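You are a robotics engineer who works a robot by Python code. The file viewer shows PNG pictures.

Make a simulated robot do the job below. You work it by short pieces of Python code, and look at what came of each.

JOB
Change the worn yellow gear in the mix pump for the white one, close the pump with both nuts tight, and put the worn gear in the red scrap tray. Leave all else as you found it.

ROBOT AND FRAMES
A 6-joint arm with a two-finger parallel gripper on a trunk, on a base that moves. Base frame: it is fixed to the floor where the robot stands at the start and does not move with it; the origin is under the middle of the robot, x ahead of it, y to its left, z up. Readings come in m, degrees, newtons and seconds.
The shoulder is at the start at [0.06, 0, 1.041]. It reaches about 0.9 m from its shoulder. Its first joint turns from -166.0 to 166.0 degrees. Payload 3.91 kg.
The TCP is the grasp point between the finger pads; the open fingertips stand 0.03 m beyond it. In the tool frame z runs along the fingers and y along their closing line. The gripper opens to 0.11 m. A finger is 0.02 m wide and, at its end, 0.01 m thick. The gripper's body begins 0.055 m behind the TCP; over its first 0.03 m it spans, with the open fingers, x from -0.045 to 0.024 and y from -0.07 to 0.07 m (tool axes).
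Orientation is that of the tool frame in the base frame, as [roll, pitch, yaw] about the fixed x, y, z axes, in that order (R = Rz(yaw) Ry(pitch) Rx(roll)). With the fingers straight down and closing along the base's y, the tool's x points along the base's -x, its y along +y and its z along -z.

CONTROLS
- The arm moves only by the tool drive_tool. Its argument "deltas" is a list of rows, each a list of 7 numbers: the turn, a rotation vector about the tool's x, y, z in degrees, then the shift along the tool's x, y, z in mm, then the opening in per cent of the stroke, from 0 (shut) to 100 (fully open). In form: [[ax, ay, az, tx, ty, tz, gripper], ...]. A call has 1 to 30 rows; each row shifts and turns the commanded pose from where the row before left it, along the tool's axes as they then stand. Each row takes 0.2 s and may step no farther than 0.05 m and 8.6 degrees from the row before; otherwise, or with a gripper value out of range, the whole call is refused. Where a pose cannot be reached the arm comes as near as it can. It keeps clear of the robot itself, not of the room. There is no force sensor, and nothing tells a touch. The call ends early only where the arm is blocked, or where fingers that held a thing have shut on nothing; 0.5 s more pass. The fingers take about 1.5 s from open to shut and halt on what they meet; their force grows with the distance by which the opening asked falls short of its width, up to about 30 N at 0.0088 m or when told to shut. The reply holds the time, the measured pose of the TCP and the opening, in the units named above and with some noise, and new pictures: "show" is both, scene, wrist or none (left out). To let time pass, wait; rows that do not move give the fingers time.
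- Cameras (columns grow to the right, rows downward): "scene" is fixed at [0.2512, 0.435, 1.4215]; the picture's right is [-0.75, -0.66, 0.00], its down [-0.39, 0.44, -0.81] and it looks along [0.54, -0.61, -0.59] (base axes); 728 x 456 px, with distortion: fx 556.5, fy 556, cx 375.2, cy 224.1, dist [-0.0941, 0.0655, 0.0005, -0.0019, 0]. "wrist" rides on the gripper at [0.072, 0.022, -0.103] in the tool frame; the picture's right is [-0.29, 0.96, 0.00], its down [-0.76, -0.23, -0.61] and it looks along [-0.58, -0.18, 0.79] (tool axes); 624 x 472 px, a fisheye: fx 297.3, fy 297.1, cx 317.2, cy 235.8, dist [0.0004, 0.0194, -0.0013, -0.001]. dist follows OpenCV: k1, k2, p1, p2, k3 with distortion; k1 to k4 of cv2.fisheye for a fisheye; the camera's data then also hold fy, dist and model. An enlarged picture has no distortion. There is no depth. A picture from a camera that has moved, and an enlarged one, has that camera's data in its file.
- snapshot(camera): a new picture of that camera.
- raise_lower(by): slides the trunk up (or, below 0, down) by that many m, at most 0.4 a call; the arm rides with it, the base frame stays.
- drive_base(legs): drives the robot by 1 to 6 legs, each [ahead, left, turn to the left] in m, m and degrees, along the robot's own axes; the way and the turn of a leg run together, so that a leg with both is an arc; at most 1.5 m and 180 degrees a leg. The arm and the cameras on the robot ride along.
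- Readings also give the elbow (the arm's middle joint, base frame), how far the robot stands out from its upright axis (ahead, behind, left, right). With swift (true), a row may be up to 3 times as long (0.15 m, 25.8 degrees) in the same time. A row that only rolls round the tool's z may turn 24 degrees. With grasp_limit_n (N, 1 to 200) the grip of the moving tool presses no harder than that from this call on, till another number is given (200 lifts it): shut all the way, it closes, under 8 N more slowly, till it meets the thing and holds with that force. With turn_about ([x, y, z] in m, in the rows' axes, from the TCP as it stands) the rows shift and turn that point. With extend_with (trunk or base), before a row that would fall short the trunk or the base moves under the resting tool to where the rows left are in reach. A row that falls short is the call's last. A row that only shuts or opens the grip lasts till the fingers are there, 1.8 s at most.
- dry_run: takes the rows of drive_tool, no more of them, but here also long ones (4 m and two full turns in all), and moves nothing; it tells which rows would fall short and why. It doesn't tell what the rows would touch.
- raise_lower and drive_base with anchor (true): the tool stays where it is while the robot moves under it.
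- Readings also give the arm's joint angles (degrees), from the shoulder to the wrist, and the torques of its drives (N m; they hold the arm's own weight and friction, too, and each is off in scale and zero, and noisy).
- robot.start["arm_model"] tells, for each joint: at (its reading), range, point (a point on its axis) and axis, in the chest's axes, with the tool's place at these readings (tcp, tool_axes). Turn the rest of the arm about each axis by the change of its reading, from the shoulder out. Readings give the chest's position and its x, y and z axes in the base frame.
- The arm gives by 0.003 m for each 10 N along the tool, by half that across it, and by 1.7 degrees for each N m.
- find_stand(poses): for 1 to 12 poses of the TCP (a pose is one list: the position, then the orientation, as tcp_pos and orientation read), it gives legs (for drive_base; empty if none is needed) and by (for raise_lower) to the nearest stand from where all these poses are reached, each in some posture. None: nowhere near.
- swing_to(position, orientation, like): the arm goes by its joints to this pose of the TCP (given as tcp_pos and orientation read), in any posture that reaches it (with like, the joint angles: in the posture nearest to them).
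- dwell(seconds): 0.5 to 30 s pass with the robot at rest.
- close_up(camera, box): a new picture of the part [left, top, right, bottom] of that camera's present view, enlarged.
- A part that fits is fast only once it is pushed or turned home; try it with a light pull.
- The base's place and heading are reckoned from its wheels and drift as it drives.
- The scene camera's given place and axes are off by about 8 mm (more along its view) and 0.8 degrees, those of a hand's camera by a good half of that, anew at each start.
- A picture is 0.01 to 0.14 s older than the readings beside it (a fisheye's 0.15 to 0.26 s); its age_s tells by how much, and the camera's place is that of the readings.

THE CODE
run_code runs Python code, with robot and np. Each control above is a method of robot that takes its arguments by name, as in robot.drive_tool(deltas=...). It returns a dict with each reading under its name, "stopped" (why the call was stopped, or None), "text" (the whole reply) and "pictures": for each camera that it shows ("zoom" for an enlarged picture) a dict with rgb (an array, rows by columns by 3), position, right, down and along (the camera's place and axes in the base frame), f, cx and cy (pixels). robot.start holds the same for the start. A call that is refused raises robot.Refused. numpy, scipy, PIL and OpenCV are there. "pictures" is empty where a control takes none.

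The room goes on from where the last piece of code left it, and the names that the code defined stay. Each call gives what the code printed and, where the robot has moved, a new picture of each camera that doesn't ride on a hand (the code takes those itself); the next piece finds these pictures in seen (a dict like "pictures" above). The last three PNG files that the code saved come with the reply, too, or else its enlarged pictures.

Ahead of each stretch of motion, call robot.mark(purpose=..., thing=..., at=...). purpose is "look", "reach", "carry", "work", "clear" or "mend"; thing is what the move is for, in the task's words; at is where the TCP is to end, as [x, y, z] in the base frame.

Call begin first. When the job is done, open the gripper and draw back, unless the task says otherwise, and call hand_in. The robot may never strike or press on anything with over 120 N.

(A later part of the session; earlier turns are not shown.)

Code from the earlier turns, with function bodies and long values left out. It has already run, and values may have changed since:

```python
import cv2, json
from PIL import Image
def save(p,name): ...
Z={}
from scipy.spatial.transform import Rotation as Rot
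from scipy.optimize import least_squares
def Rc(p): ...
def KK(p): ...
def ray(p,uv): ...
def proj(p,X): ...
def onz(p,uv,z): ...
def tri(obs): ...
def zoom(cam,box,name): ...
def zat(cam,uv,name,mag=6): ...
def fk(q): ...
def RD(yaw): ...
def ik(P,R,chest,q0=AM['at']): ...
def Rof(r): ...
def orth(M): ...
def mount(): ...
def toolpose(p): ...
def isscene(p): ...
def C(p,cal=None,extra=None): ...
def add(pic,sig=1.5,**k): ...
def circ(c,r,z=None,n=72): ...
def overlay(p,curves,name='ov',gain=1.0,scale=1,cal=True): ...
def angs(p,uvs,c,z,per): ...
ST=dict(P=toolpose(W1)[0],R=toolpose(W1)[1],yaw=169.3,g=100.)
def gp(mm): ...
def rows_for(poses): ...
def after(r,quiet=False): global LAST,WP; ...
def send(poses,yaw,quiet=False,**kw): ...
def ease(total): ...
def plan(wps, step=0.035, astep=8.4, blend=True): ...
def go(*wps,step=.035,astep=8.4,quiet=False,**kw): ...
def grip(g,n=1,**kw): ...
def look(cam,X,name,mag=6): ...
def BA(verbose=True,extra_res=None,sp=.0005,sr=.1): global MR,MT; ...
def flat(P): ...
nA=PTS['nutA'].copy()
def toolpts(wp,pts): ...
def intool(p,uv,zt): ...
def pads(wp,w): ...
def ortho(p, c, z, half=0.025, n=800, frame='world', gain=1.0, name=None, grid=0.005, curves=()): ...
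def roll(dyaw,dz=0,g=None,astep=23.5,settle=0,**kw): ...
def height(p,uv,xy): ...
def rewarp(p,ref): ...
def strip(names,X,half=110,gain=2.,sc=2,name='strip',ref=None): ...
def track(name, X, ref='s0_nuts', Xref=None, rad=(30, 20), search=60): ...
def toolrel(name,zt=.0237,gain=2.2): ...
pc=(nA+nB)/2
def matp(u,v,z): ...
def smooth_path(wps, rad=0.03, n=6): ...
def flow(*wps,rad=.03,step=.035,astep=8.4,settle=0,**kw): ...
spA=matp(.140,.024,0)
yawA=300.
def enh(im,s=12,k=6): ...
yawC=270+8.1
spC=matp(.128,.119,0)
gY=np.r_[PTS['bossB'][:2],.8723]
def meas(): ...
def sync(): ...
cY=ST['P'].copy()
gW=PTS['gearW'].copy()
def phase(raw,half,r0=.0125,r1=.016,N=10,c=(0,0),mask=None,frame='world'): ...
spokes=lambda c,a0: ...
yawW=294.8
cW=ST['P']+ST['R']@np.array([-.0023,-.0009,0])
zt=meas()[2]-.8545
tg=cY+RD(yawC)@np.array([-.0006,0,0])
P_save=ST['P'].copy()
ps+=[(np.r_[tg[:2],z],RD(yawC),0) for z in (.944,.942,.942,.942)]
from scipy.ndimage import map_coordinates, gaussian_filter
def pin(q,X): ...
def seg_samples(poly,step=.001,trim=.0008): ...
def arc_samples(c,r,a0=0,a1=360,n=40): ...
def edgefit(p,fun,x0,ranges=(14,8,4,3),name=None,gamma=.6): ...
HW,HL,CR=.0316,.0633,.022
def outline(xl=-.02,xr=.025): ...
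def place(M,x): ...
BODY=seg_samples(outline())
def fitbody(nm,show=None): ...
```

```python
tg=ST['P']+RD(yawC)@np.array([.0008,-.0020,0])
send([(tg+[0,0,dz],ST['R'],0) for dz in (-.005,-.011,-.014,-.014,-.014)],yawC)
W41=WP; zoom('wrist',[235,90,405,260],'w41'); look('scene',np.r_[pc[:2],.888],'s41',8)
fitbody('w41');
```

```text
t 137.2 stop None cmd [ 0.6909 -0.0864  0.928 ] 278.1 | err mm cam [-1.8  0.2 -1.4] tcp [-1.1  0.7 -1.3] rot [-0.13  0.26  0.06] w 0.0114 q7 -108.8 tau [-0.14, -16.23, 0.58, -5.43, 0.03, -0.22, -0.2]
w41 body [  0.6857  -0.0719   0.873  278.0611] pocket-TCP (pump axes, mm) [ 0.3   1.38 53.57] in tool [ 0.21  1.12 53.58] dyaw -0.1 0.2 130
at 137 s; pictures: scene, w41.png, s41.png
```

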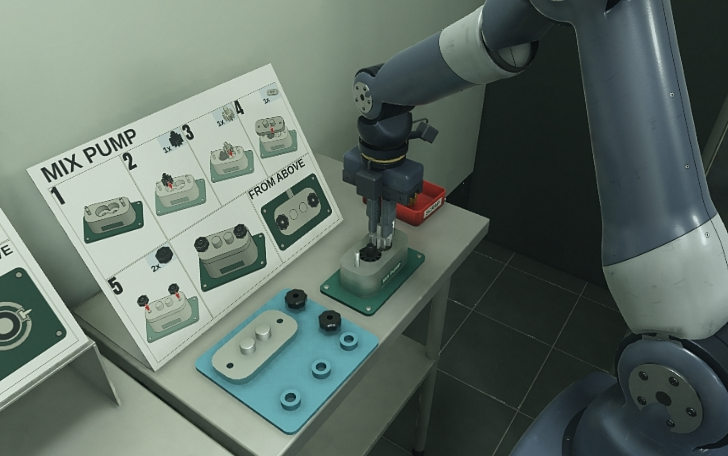

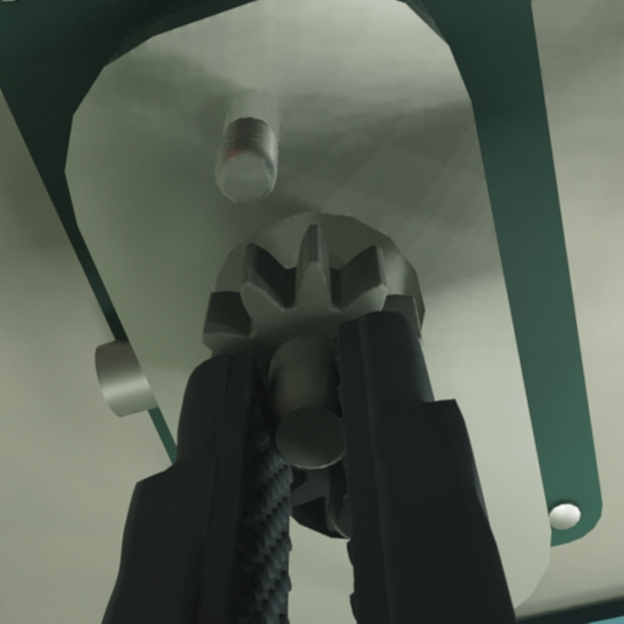

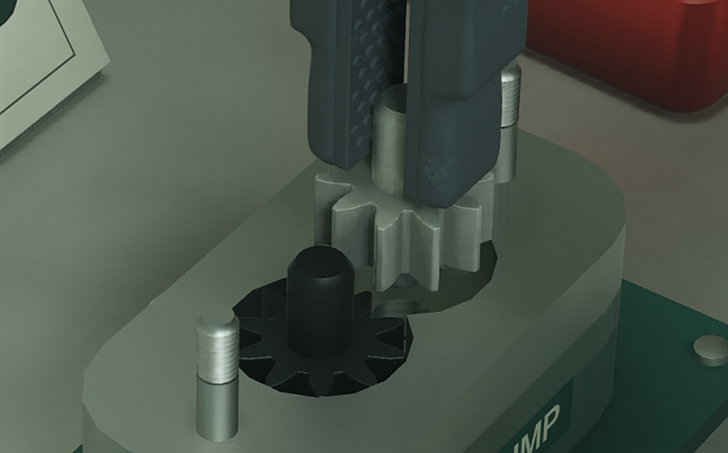

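```python
def pocket(nm):
    zoom('wrist',[235,90,405,260],nm); x=fitbody(nm); Pp,Rp=toolpose(Z[nm]); return Rp.T@(x[:3]+RD(x[3])@np.array([.015,0,0])-Pp)
tg=ST['P']+RD(yawC)@np.array([-.0003,.0007,.0018])
send([(tg,ST['R'],0)]*2,yawC)
e=pocket('w42')-np.array([.0006,.00035,.0503]); print(e*1000)
if np.hypot(*e[:2])<.0006:
    tg=ST['P']+RD(yawC)@np.r_[e[:2]*.5,0]
    send([(tg+[0,0,dz],ST['R'],0) for dz in (-.0015,-.003,-.005,-.005)],yawC)
    e=pocket('w43')-np.array([.0006,.00035,.0503]); print(e*1000)
look('scene',np.r_[pc[:2],.888],'s43',8);
```

```text
t 137.7 stop None cmd [ 0.6902 -0.0862  0.9262] 278.1 | err mm cam [ 1.1 -0.4 -2.3] tcp [ 1.   0.4 -1.1] rot [-0.14  0.21  0.  ] w 0.0114 q7 -108.9 tau [-0.61, -16.01, 0.31, -5.01, 0.0, -0.25, -0.16]
w42 body [  0.6879  -0.072    0.8708 277.9886] pocket-TCP (pump axes, mm) [ 0.03  1.35 53.09] in tool [-0.07  1.15 53.09] dyaw -0.12 0.05 132
[-0.6728  0.7957  2.7899]
at 138 s; pictures: scene, w42.png, s43.png
```

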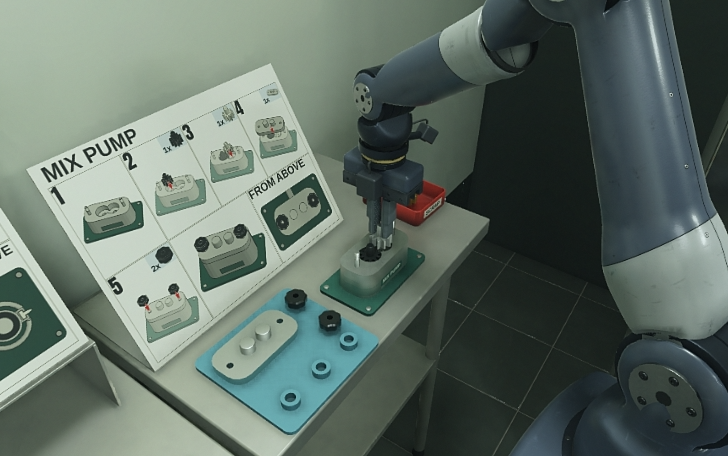

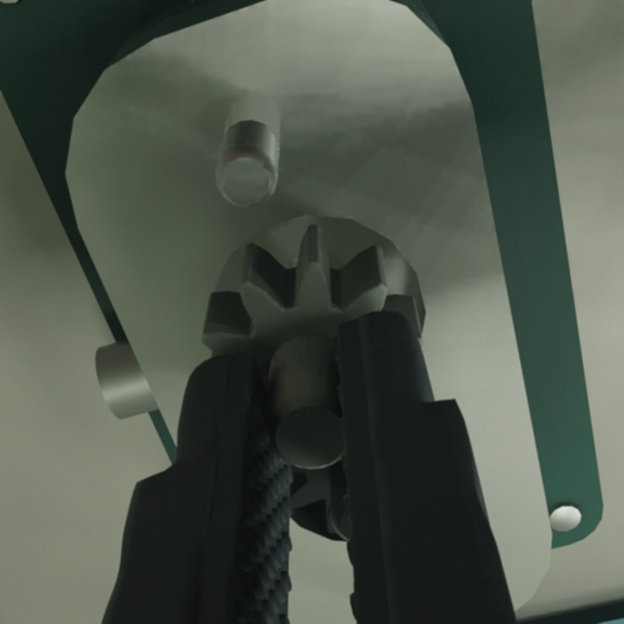

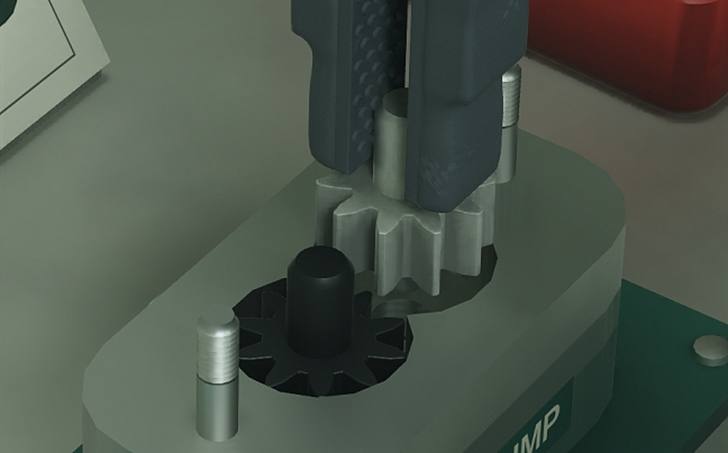

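```python
after(robot.dwell(seconds=.5))
GO=np.array([.0006,.00035,.0503])
e=pocket('w42b')-GO; print(e*1000)
look('scene',np.r_[pc[:2],.888],'s43b',8);
strip(['s41','s43','s43b'],np.r_[gY[:2],.88],half=110,gain=1.6,sc=2)
```

```text
t 138.2 stop None cmd [ 0.6902 -0.0862  0.9262] 278.1 | err mm cam [ 1.  -0.3 -2.2] tcp [ 0.9  0.5 -1. ] rot [-0.15  0.21  0.01] w 0.0114 q7 -108.9 tau [-0.49, -15.69, 0.69, -4.99, -0.02, -0.18, -0.11]
w42b body [  0.6878  -0.0717   0.872  277.9995] pocket-TCP (pump axes, mm) [-0.08  1.26 51.97] in tool [-0.19  1.05 51.97] dyaw -0.11 0.18 134
[-0.7855  0.698   1.672 ]
px per mm of height [-0.3606  7.9771]
at 138 s; pictures: scene, w42b.png, s43b.png, strip.png
```

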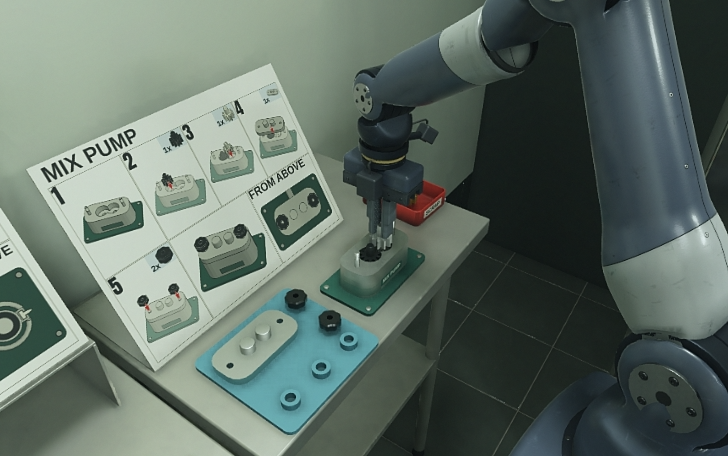

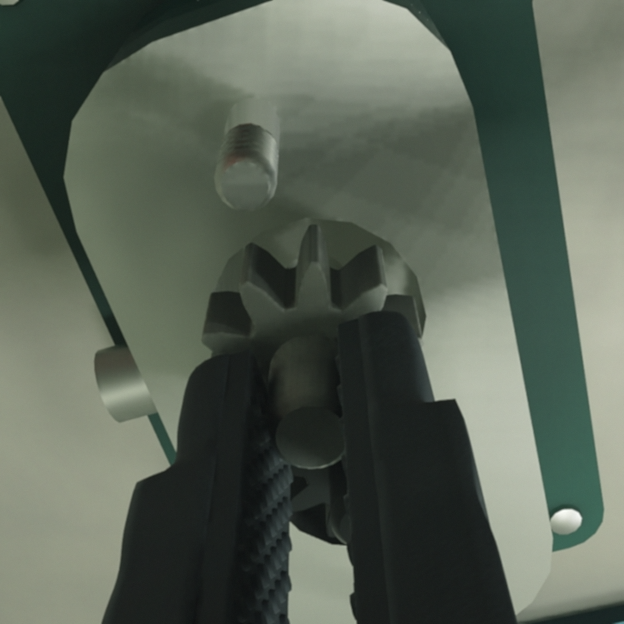

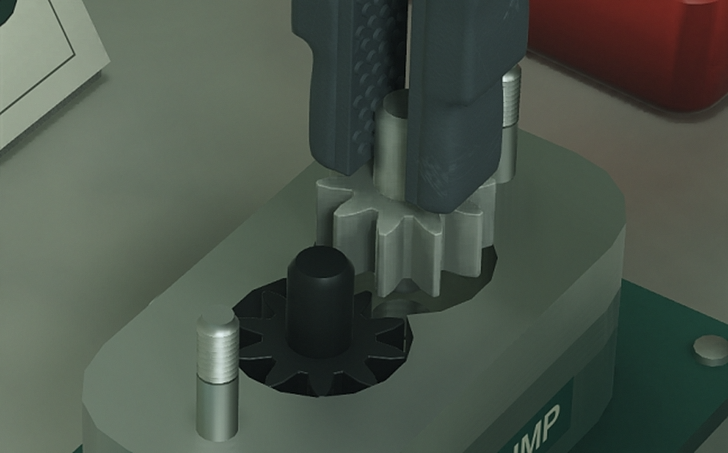

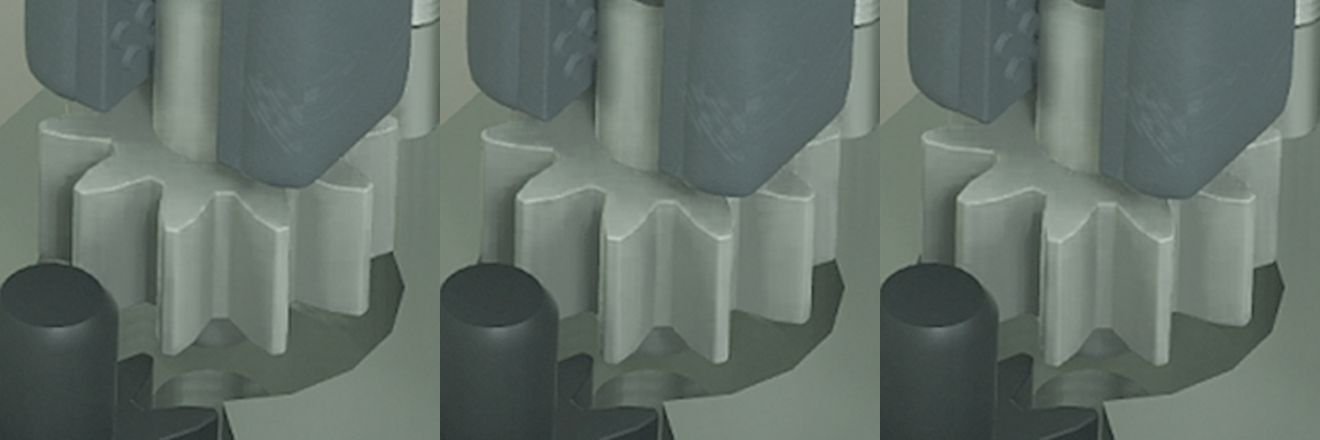

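```python
tg=ST['P']+RD(yawC)@np.array([-.0009,.0007,.0007])
send([(tg,ST['R'],0)]*3,yawC)
e=pocket('w42c')-GO; print(e*1000)
if np.hypot(*e[:2])<.0006:
    tg=ST['P']+RD(yawC)@np.r_[e[:2]*.5,0]
    send([(tg+[0,0,dz],ST['R'],0) for dz in (-.0015,-.003,-.005,-.005,-.005)],yawC)
    e=pocket('w43')-GO; print(e*1000)
look('scene',np.r_[pc[:2],.888],'s43',8);
```

```text
t 138.9 stop None cmd [ 0.6894 -0.0854  0.9255] 278.1 | err mm cam [ 0.9  0.4 -1.2] tcp [ 0.8  0.  -2.1] rot [-0.13  0.13 -0.01] w 0.0114 q7 -108.7 tau [-0.37, -15.48, 0.51, -5.4, 0.02, -0.16, -0.17]
w42c body [  0.6876  -0.072    0.873  277.9611] pocket-TCP (pump axes, mm) [ 1.78  0.83 51.28] in tool [ 1.68  0.7  51.29] dyaw -0.13 0.02 127
[1.0789 0.351  0.986 ]
at 139 s; pictures: scene, w42c.png, s43.png
```

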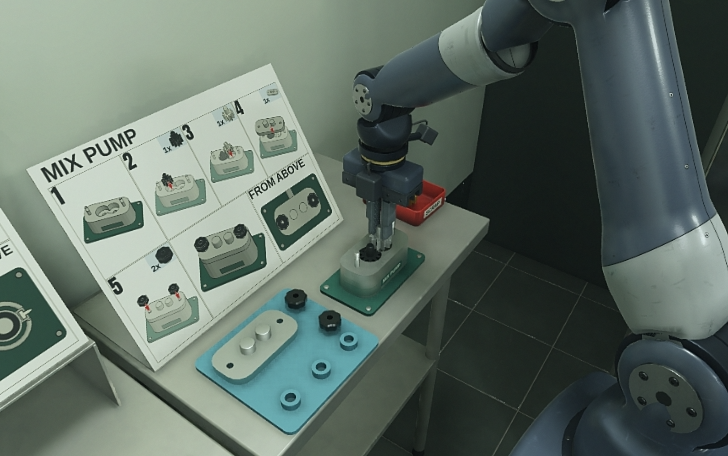

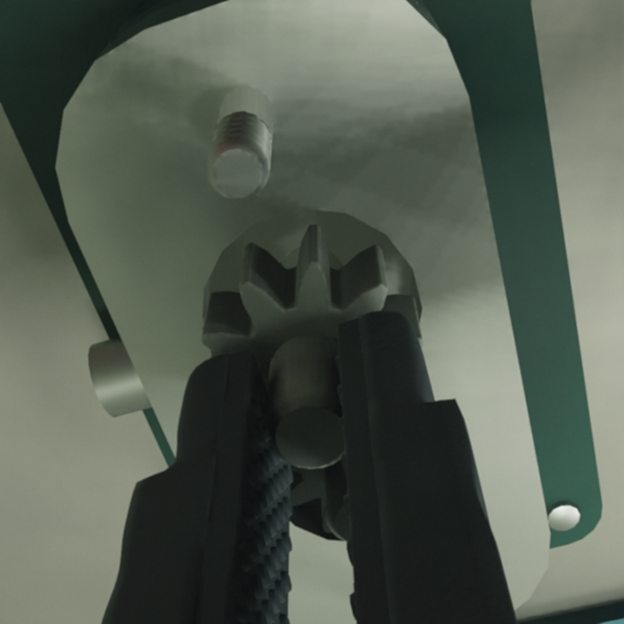

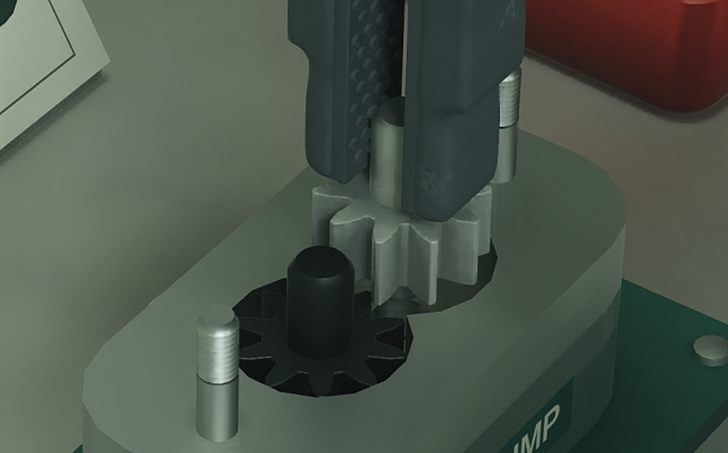

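```python
tg=ST['P']+RD(yawC)@np.array([.0007,.0003,0])
send([(tg+[0,0,dz],ST['R'],0) for dz in (-.0003,-.0015,-.003,-.0042,-.0042,-.0042)],yawC)
e=pocket('w43')-GO; print(e*1000)
look('scene',np.r_[pc[:2],.888],'s43',8);
```

```text
t 140.2 stop None cmd [ 0.6892 -0.0862  0.9213] 278.1 | err mm cam [-0.4  0.2 -2.8] tcp [ 1.4 -0.  -2.1] rot [-0.11  0.35  0.01] w 0.0114 q7 -108.9 tau [0.07, -16.46, 0.85, -4.98, -0.08, -0.21, -0.23]
w43 body [  0.6856  -0.0716   0.8727 278.0023] pocket-TCP (pump axes, mm) [ 0.39  1.16 45.83] in tool [ 0.34  0.87 45.84] dyaw -0.11 0.23 138
[-0.2613  0.5166 -4.4591]
at 140 s; pictures: scene, w43.png, s43.png
```

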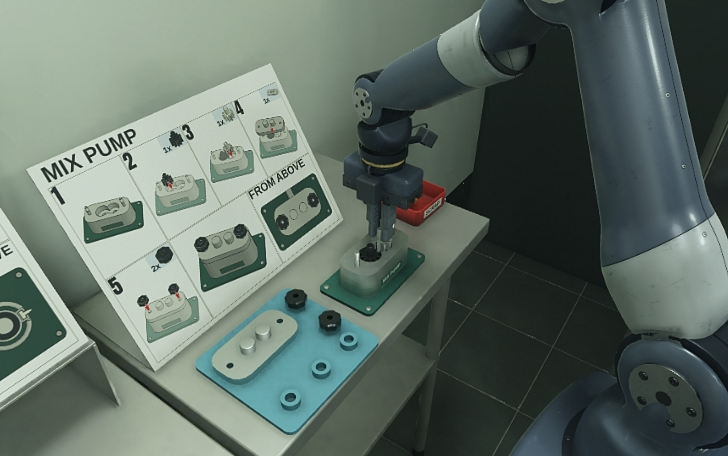

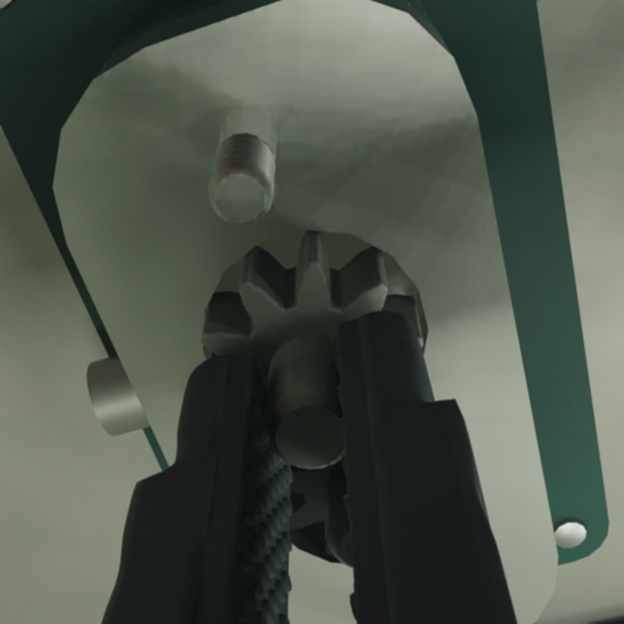

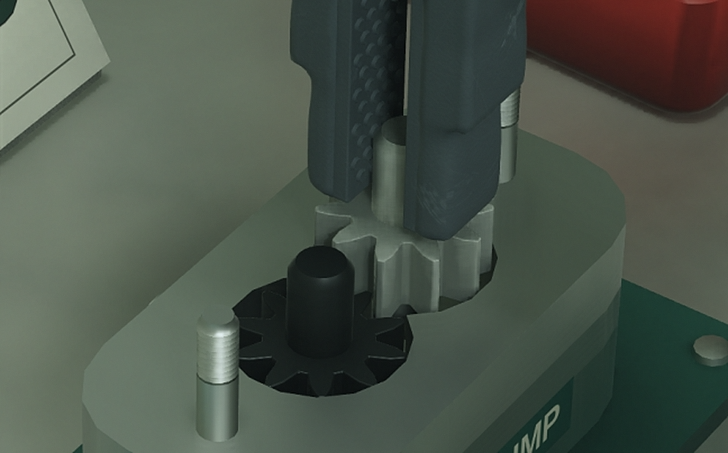

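```python
tg=ST['P']+RD(yawC)@np.array([0,.0004,0])
robot.mark(purpose='work',thing='white gear',at=(tg+[0,0,-.0135]).tolist())
send([(tg+[0,0,dz],ST['R'],0) for dz in (-.002,-.005,-.008,-.011,-.0135,-.0135,-.0135)],yawC)
e=pocket('w44')-GO; print(e*1000)
look('scene',np.r_[pc[:2],.878],'s44',9);
```

```text
t 141.7 stop None cmd [ 0.6888 -0.0862  0.9078] 278.1 | err mm cam [ 1.3 -0.2 -1.9] tcp [ 1.1  0.2 -1.5] rot [-0.1   0.19  0.02] w 0.0114 q7 -108.8 tau [-0.99, -15.64, 0.48, -4.83, 0.05, -0.37, -0.13]
w44 body [  0.6873  -0.0721   0.872  278.0232] pocket-TCP (pump axes, mm) [ 0.4   0.71 33.96] in tool [ 0.35  0.59 33.96] dyaw -0.1 0.24 149
[ -0.2465   0.2439 -16.3412]
at 142 s; pictures: scene, w44.png, s44.png
```

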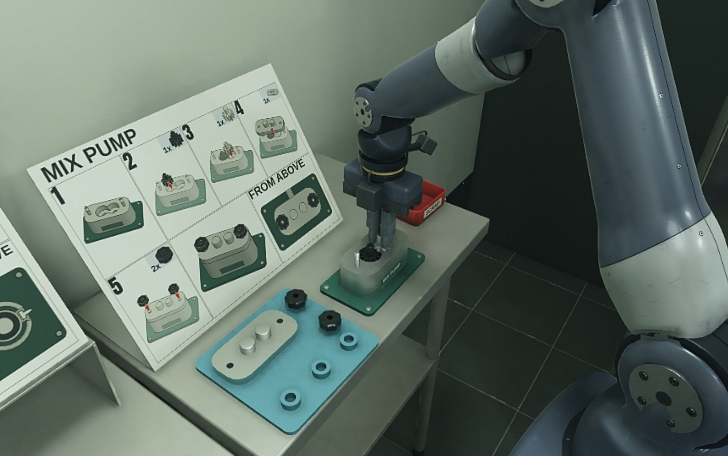

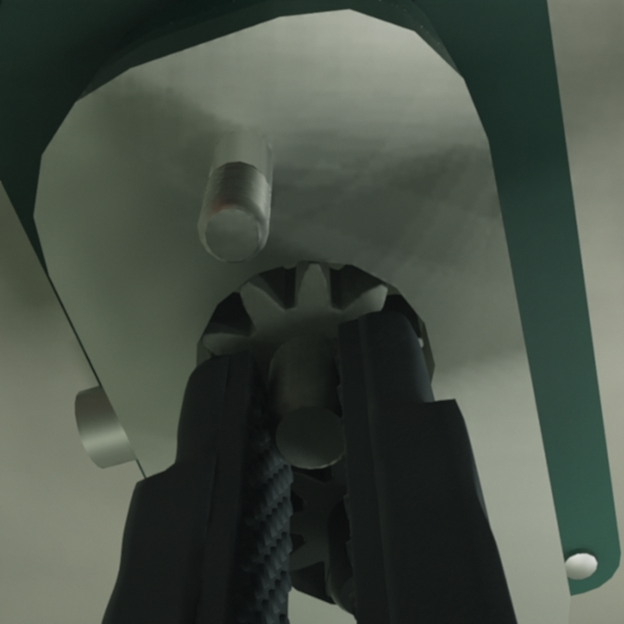

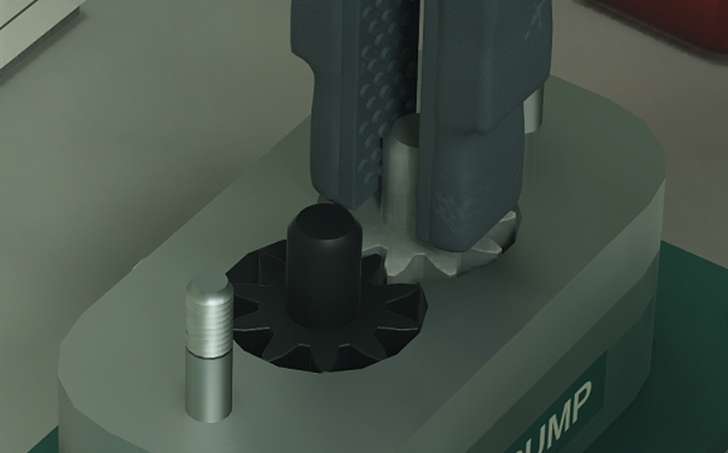

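```python
send([(ST['P']+[0,0,-.002],ST['R'],0)]*2,yawC)
robot.mark(purpose='clear',thing='white gear',at=[float(cY[0]),float(cY[1]),.95])
grip(gp(42),n=1)
e=pocket('w45')
look('scene',np.r_[pc[:2],.878],'s45',9);
strip(['s31_gears','s45'],np.r_[gY[:2],.879],half=130,gain=1.6,sc=3)
```

```text
t 142.2 stop None cmd [ 0.6888 -0.0862  0.9058] 278.1 | err mm cam [ 1.  -0.2 -0.4] tcp [0.9 0.3 0.5] rot [-0.25 -0.04 -0.1 ] w 0.0114 q7 -108.8 tau [-0.27, -14.92, 0.28, -3.47, 0.11, -0.06, -0.11]
t 143.0 stop None cmd [ 0.6888 -0.0862  0.9058] 278.1 | err mm cam [ 0.3 -1.4 -2. ] tcp [ 1.1 -1.1 -1.7] rot [-0.33 -0.02 -0.02] w 0.0416 q7 -108.8 tau [-0.72, -15.78, 0.35, -5.1, 0.02, -0.18, -0.19]
w45 body [  0.6866  -0.073    0.8717 277.8766] pocket-TCP (pump axes, mm) [ 0.18  0.39 32.05] in tool [-0.01  0.38 32.05] dyaw -0.2 0.3 110
px per mm of height [-0.6038 13.3585]
at 143 s; pictures: scene, w45.png, s45.png, strip.png
```

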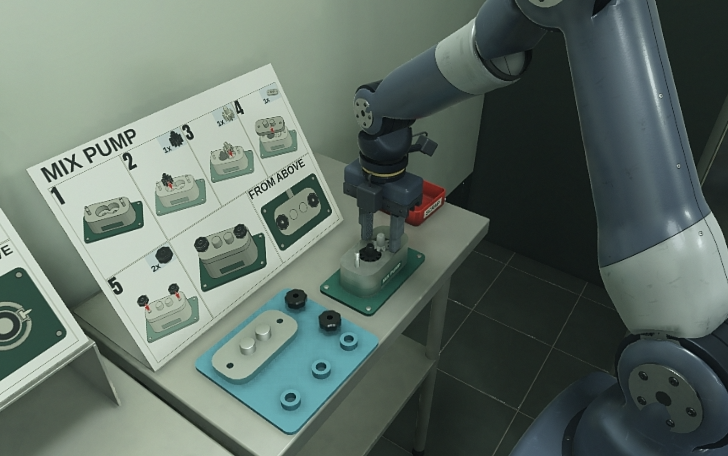

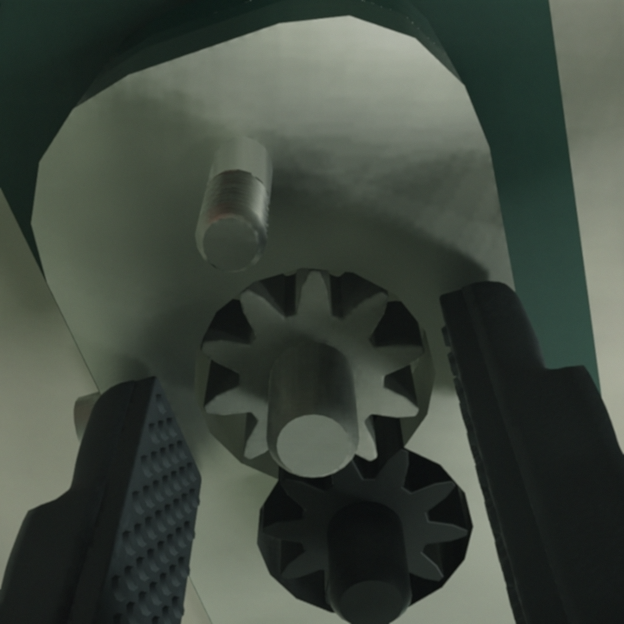

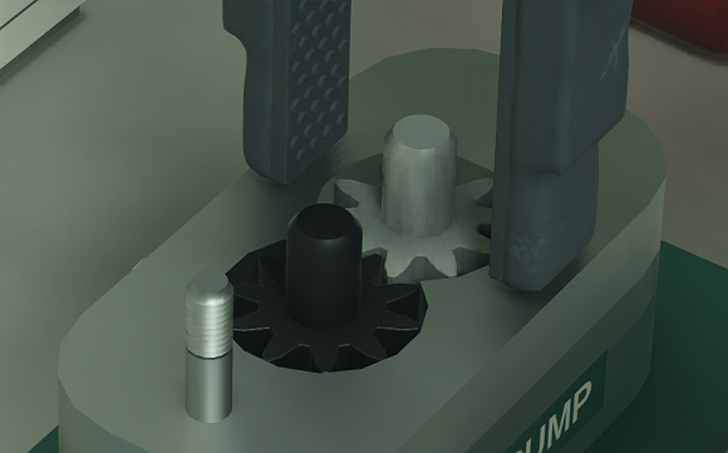

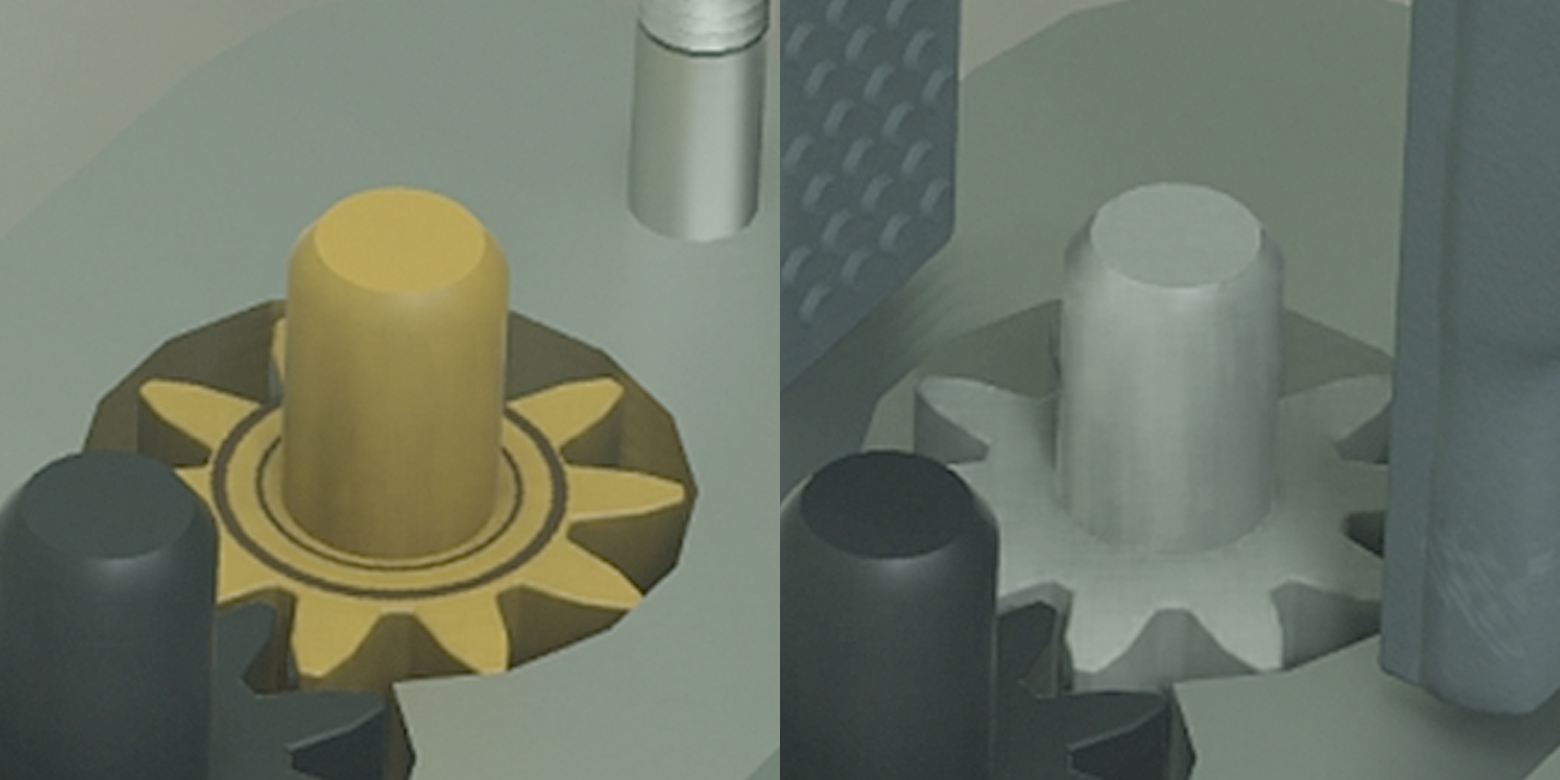

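```python
robot.mark(purpose='reach',thing='pump cover',at=[float(spC[0]),float(spC[1]),0.8625])
flow((np.r_[ST['P'][:2],.958],yawC,gp(52)),(spC+[0,-.01,.95],yawC,gp(80)),(spC+[0,0,.882],yawC,gp(80)),quiet=True,rad=.02)
send([(spC+[0,0,z],ST['R'],gp(80)) for z in (.873,.866,.8628,.8628,.8628)],yawC)
zoom('wrist',[215,60,435,280],'w46')
COVER=seg_samples(outline(-.035,-.035))
def fitcover(nm,x0,show=None):
    x,e,n=edgefit(Z[nm],lambda x:place(COVER,x),x0,name=show,ranges=(20,12,8,4,3))
    Pp,Rp=toolpose(Z[nm]); yaw=np.degrees(np.arctan2(Rp[1,0],Rp[0,0]))%360; t=Rp.T@(x[:3]-Pp)
    print(nm,'cover',x,'in tool',(t*1000).round(2),'dyaw',round(x[3]-yaw,2),e,n); return t
for nm in ('w26','w27','w28','w29','w31','w46'):
    Pp,Rp=toolpose(Z[nm]); t=fitcover(nm,np.r_[Pp-[0,0,.021],278.1],'fit' if nm=='w46' else None)
```

```text
t 146.8 stop None cmd [0.6962 0.161  0.8628] 278.1 | err mm cam [ 0.1  1.5 -2.3] tcp [ 1.7  1.  -1.7] rot [ 0.04  0.25 -0.2 ] w 0.08 q7 -79.2 tau [-0.39, -17.39, 0.45, -4.6, 0.05, -0.21, -0.09]
w26 cover [  0.6863  -0.0721   0.884  278.197 ] in tool [ 1.48  0.68 21.03] dyaw -0.02 0.23 218
w27 cover [  0.6856  -0.0717   0.8839 277.9888] in tool [ 0.59  0.15 21.04] dyaw -0.08 0.25 218
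w28 cover [  0.6865  -0.0718   0.8947 278.1527] in tool [ 0.58  0.13 21.03] dyaw -0.1 0.25 214
w29 cover [  0.6869  -0.0717   0.9311 278.1761] in tool [ 0.57  0.12 21.  ] dyaw -0.11 0.25 215
w31 cover [  0.6959   0.1608   0.8385 278.1065] in tool [ 0.08 -0.42 21.48] dyaw -0.08 0.01 224
w46 cover [  0.696    0.1606   0.8392 278.0045] in tool [ 1.82  0.42 21.32] dyaw 0.1 0.01 224
at 147 s; pictures: scene, w46.png, fit.png
```

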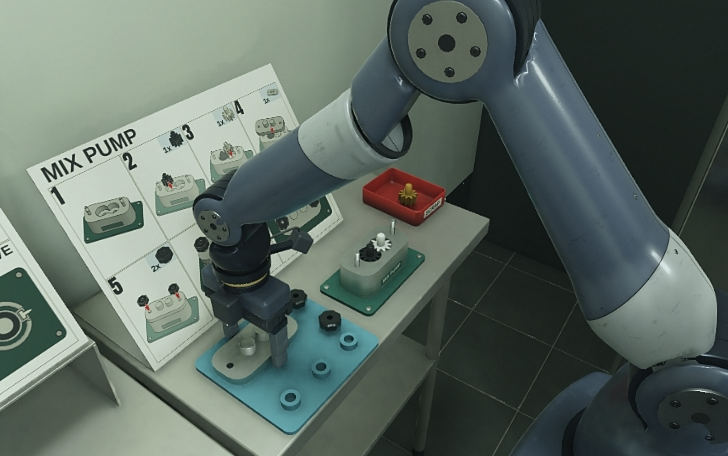

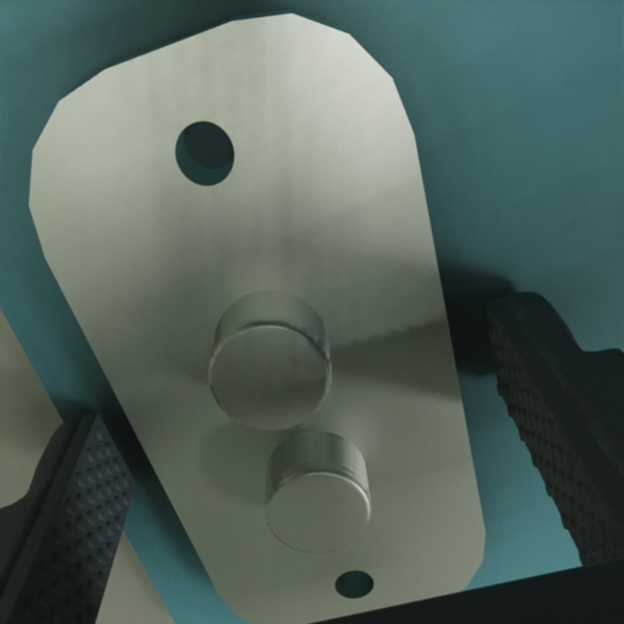

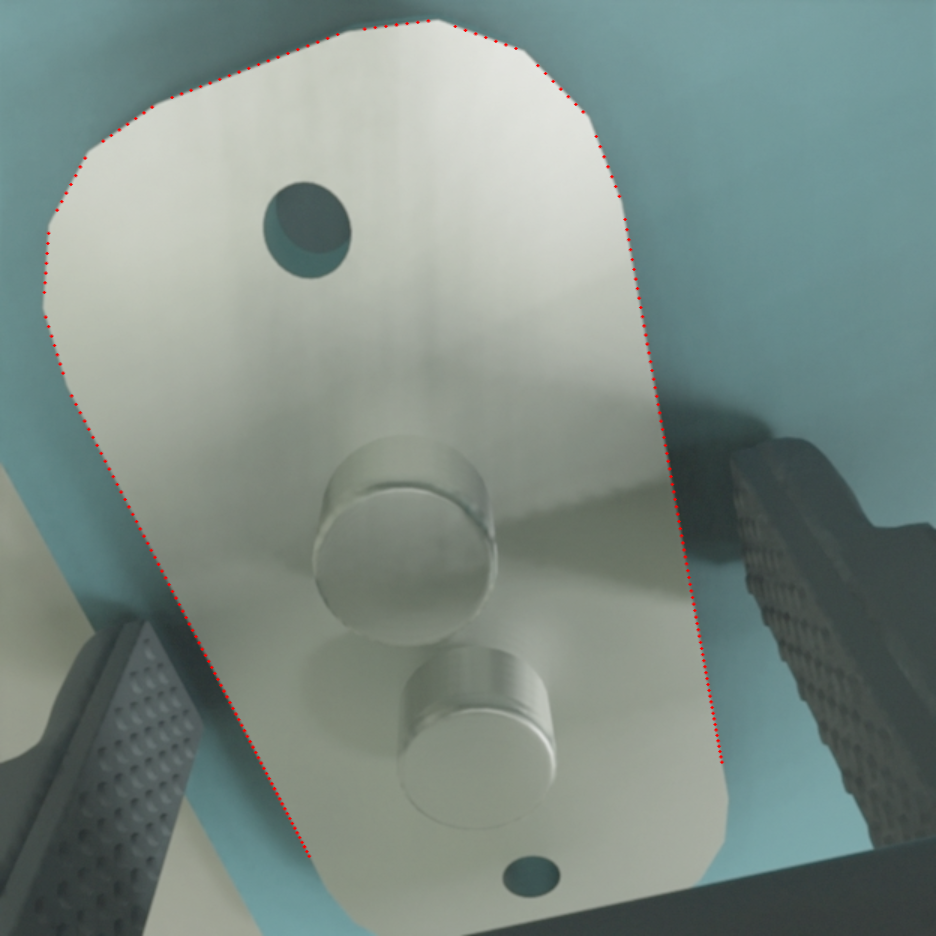

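```python
r=grip(0,n=2); assert abs(r['grip_width']-.0636)<.001
zoom('wrist',[215,60,435,280],'w47'); tC=fitcover('w47',np.r_[toolpose(WP)[0]-[0,0,.021],278.1])
tg=np.array([.6868,-.0717,0])-RD(yawC)@np.r_[tC[:2],0]; print(tg)
robot.mark(purpose='carry',thing='pump cover',at=[float(tg[0]),float(tg[1]),0.906])
ps=plan(smooth_path([(np.r_[ST['P'][:2],.96],yawC,0),(tg+[0,0,.96],yawC,0),(tg+[0,0,.946],yawC,0)],rad=.03),step=.028)
ps+=[(tg+[0,0,z],RD(yawC),0) for z in (.942,.9405,.9405,.9405)]
send(ps,yawC)
zoom('wrist',[215,60,435,280],'w48'); tC=fitcover('w48',np.r_[toolpose(WP)[0]-[0,0,.021],278.1])
look('wrist',toolpts(WP,tC+[.0486,0,0])[0],'w48h',8)
look('scene',pc-[0,0,.015],'s48',6);
```

```text
t 147.8 stop None cmd [0.6962 0.161  0.8628] 278.1 | err mm cam [-0.2  1.5 -2.1] tcp [ 1.4  1.  -1.5] rot [-0.04  0.35 -0.21] w 0.0638 q7 -79.1 tau [-0.34, -17.86, 0.53, -4.31, 0.11, -0.27, -0.29]
w47 cover [  0.696    0.1606   0.8397 277.9948] in tool [ 1.98  0.13 21.01] dyaw 0.1 0.06 224
[ 0.6866 -0.0697 -0.    ]
t 152.1 stop None cmd [ 0.6866 -0.0697  0.9405] 278.1 | err mm cam [ 0.3 -0.1 -2.6] tcp [ 0.5 -0.2 -0.5] rot [ 0.    0.38 -0.15] w 0.0638 q7 -106.9 tau [-0.61, -18.95, 0.69, -7.11, -0.04, -0.1, -0.15]
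w48 cover [  0.687   -0.0718   0.9168 278.0239] in tool [ 1.98  0.13 21.16] dyaw 0.08 0.24 213
at 152 s; pictures: scene, w48.png, w48h.png, s48.png
```

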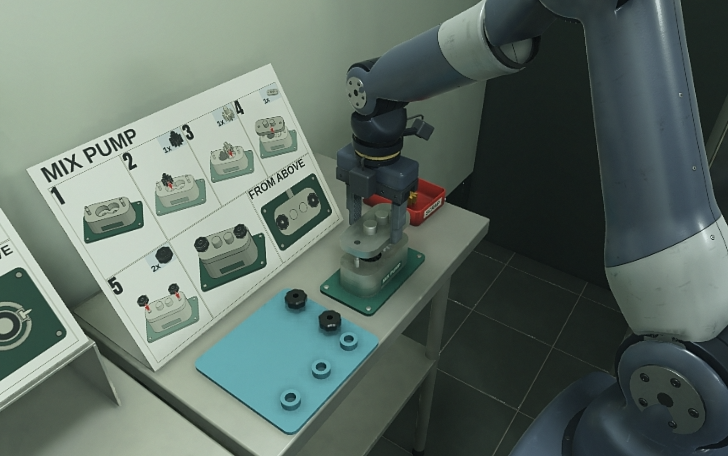

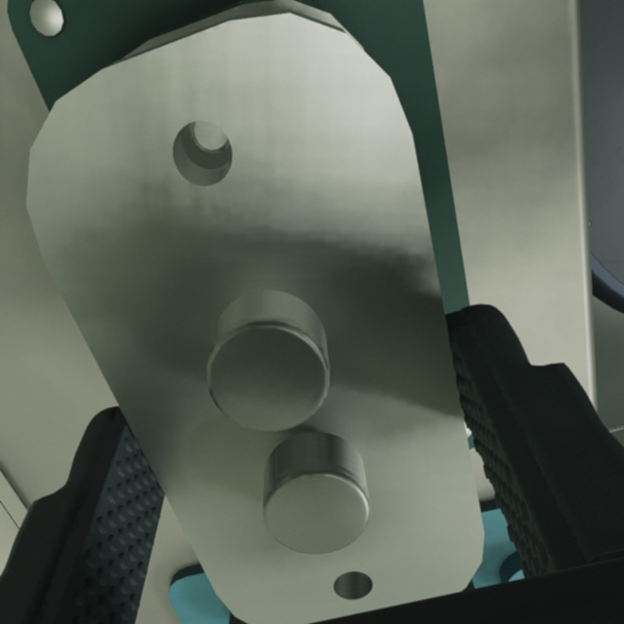

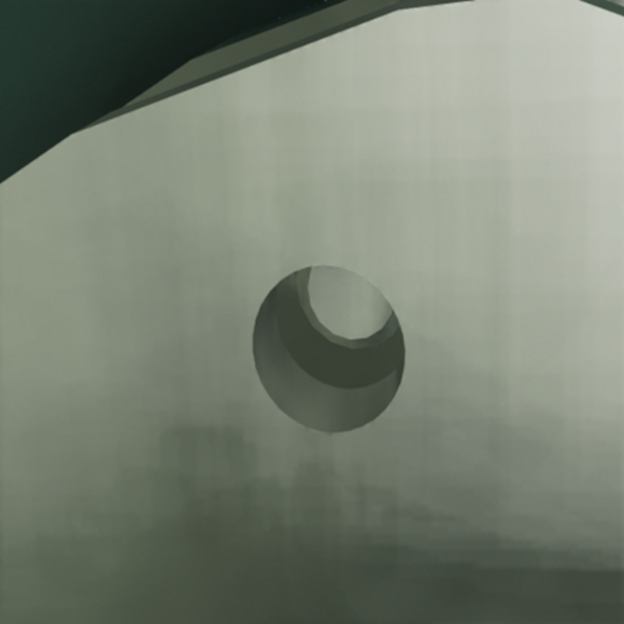

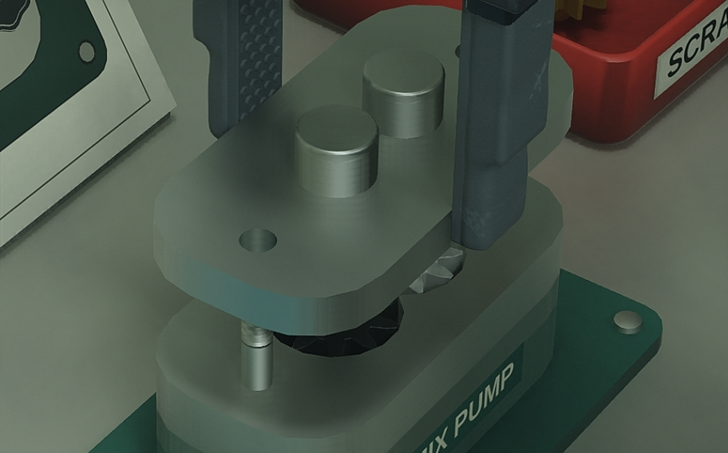

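```python
p=Z['w48h']; Pp,Rp=toolpose(p)
h0=toolpts(p,tC+[.0486,0,0])[0]
xh,e,n=edgefit(p,lambda x:arc_samples([x[0],x[1],h0[2]],x[2]),[h0[0],h0[1],.0047]); print('hole',xh,e,n)
zs=h0[2]-(meas()[2]-tC[2]-.8991)
pts=onz(C(p),[(311,272),(309,295),(318,321),(336,337),(356,341),(378,332),(390,315)],zs)
s=least_squares(lambda x:np.hypot(pts[:,0]-x[0],pts[:,1]-x[1])-x[2],[h0[0],h0[1],.003]); print('stud',s.x,'stud-hole mm',((s.x[:2]-xh[:2])*1000).round(2))
print('hole A over stud A',height(Z['s48'],(258,239.5),nA),' stud base',height(Z['s31_gears'],(208.5,409),nA))
strip(['s26','s48'],np.r_[nA[:2],.897],half=110,gain=1.6,sc=3)
```

```text
hole [ 0.6938 -0.1197  0.0046] 0.01 40
stud [ 0.6939 -0.1196  0.0029] stud-hole mm [0.09 0.08]
hole A over stud A (np.float64(0.9172), array([0.9, 0. ]))  stud base (np.float64(0.87156), array([0.4, 0. ]))
px per mm of height [-0.1241  9.3859]
at 152 s; pictures: strip.png
```

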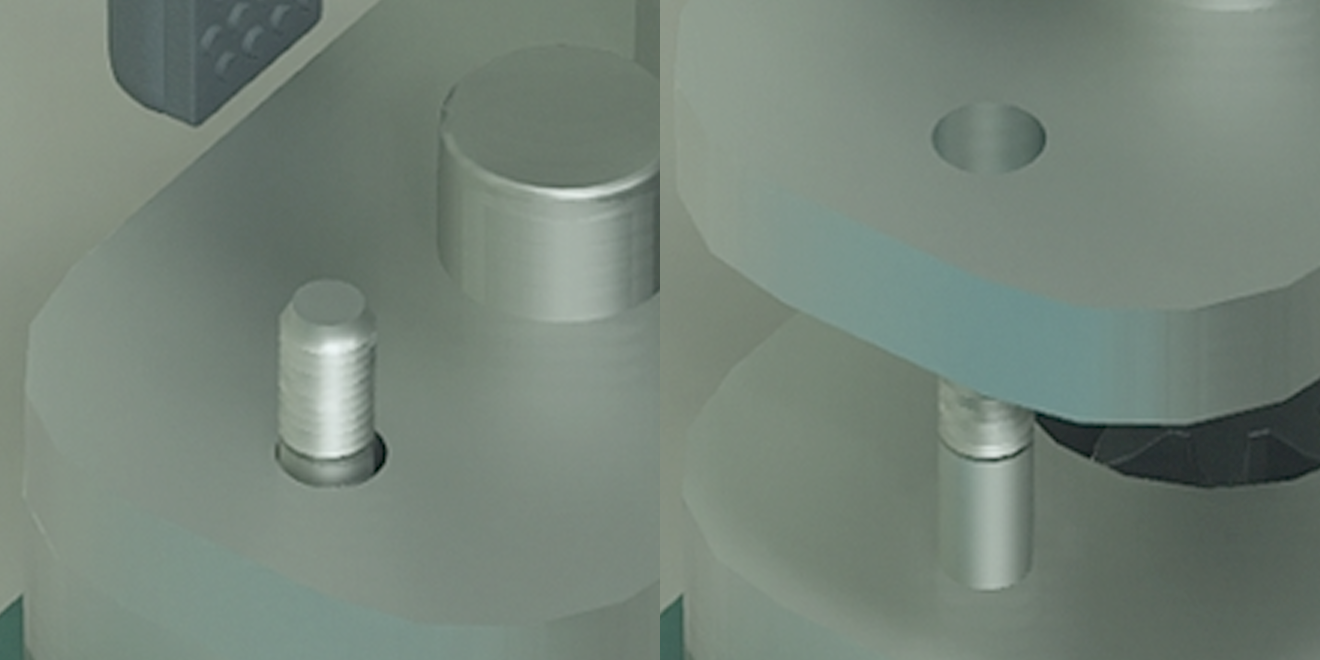

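```python
tg=ST['P'].copy()
send([(tg+[0,0,dz],ST['R'],0) for dz in (-.002,-.005,-.008,-.012,-.016,-.020)],yawC)
zoom('wrist',[215,60,435,280],'w49'); t2=fitcover('w49',np.r_[toolpose(WP)[0]-[0,0,.021],278.1])
look('scene',pc-[0,0,.015],'s49',6);
if np.abs(t2-tC).max()<.0006 and (meas()-ST['P'])[2]<.001:
    send([(tg+[0,0,dz],ST['R'],0) for dz in (-.024,-.028,-.031,-.0335,-.0355,-.0355)],yawC)
    zoom('wrist',[215,60,435,280],'w50'); t2=fitcover('w50',np.r_[toolpose(WP)[0]-[0,0,.021],278.1])
    look('scene',pc-[0,0,.02],'s50',6);
```

```text
t 153.7 stop None cmd [ 0.6866 -0.0697  0.9205] 278.1 | err mm cam [-0.3 -0.  -2.9] tcp [ 0.3  0.1 -1. ] rot [-0.12  0.41 -0.02] w 0.0638 q7 -106.9 tau [-0.08, -18.7, 0.69, -6.71, 0.03, -0.35, -0.23]
w49 cover [  0.6863  -0.0718   0.8965 278.2003] in tool [ 1.97  0.15 21.13] dyaw 0.12 0.25 210
t 155.0 stop None cmd [ 0.6866 -0.0697  0.905 ] 278.1 | err mm cam [ 0.7  0.9 -0.3] tcp [-0.1  0.1 -0.5] rot [-0.01  0.24 -0.08] w 0.0638 q7 -106.9 tau [-0.54, -17.08, 0.72, -5.18, 0.18, -0.1, -0.29]
w50 cover [  0.6874  -0.0709   0.8837 278.1261] in tool [ 1.98  0.13 21.04] dyaw 0.11 0.24 219
at 155 s; pictures: scene, s49.png, w50.png, s50.png
```

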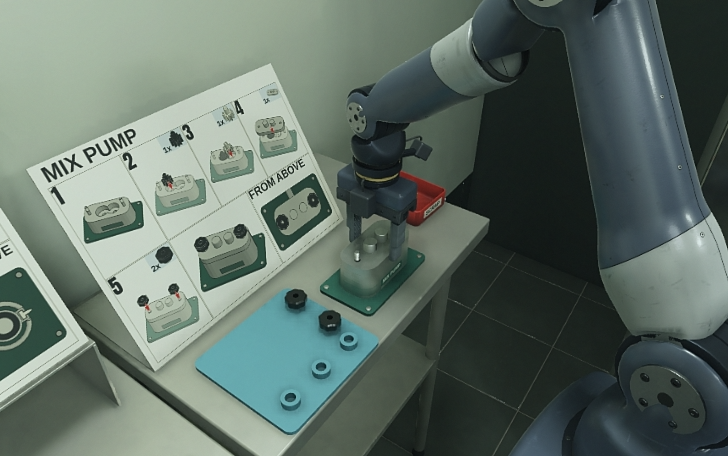

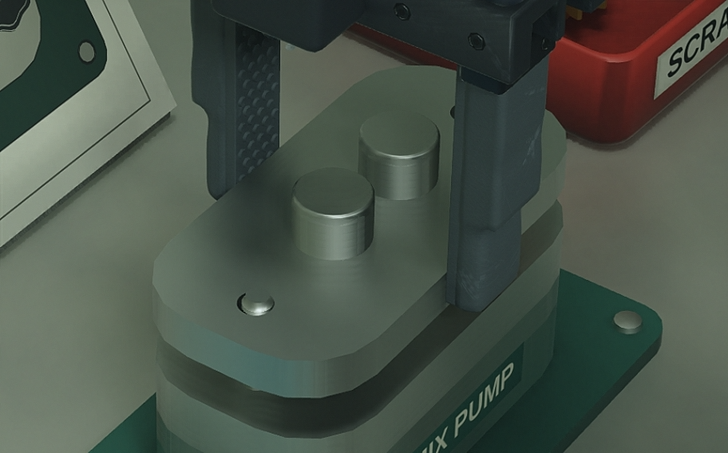

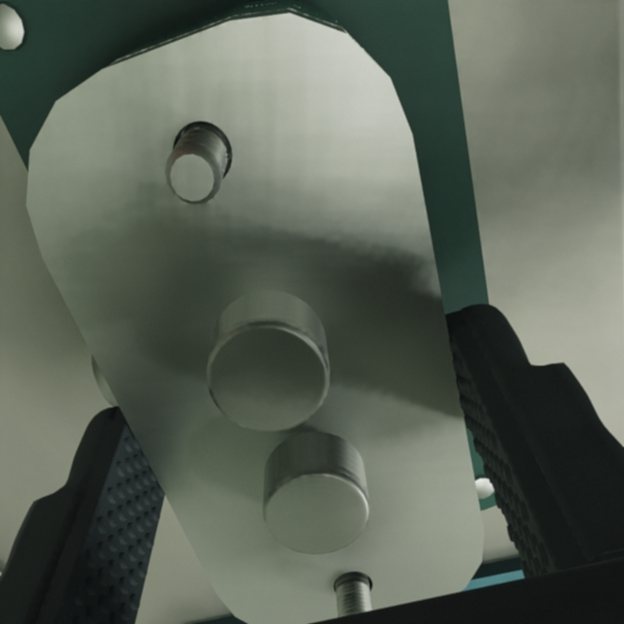

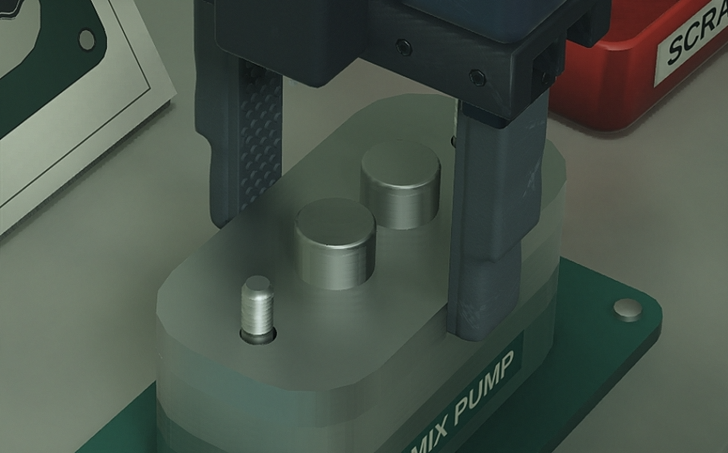

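```python
robot.mark(purpose='clear',thing='pump cover',at=[float(ST['P'][0]),float(ST['P'][1]),.95])
grip(gp(78),n=1,quiet=True)
look('scene',pc-[0,0,.02],'s51',6)
robot.mark(purpose='reach',thing='left nut',at=[float(spA[0]),float(spA[1]),.8705])
flow((np.r_[ST['P'][:2],.952],yawC,gp(78)),(spA+[0,-.004,.945],yawA-2,gp(48)),(spA+[0,0,.888],yawA,gp(46)),quiet=True,rad=.02)
send([(spA+[0,0,z],ST['R'],gp(44)) for z in (.879,.873,.8708,.8708)],yawA)
toolrel('w52',zt=.0212)
look('scene',pc-[0,0,.03],'s52_pump',6)
a=Z['s25_pump']['rgb'].astype(float);b=Z['s52_pump']['rgb'].astype(float)
Image.fromarray(np.clip(128+3*(b-a),0,255).astype(np.uint8)).save('diff.png')
```

```text
t 158.7 stop None cmd [0.718  0.0678 0.8708] 300.0 | err mm cam [-0.5  1.2 -2.9] tcp [-1.6 -0.4 -2.9] rot [-0.04  0.43 -0.15] w 0.0455 q7 -112.2 tau [-0.55, -17.16, 0.39, -4.61, 0.02, -0.26, -0.19]
at 159 s; pictures: scene, o_w52.png, s52_pump.png, diff.png
```

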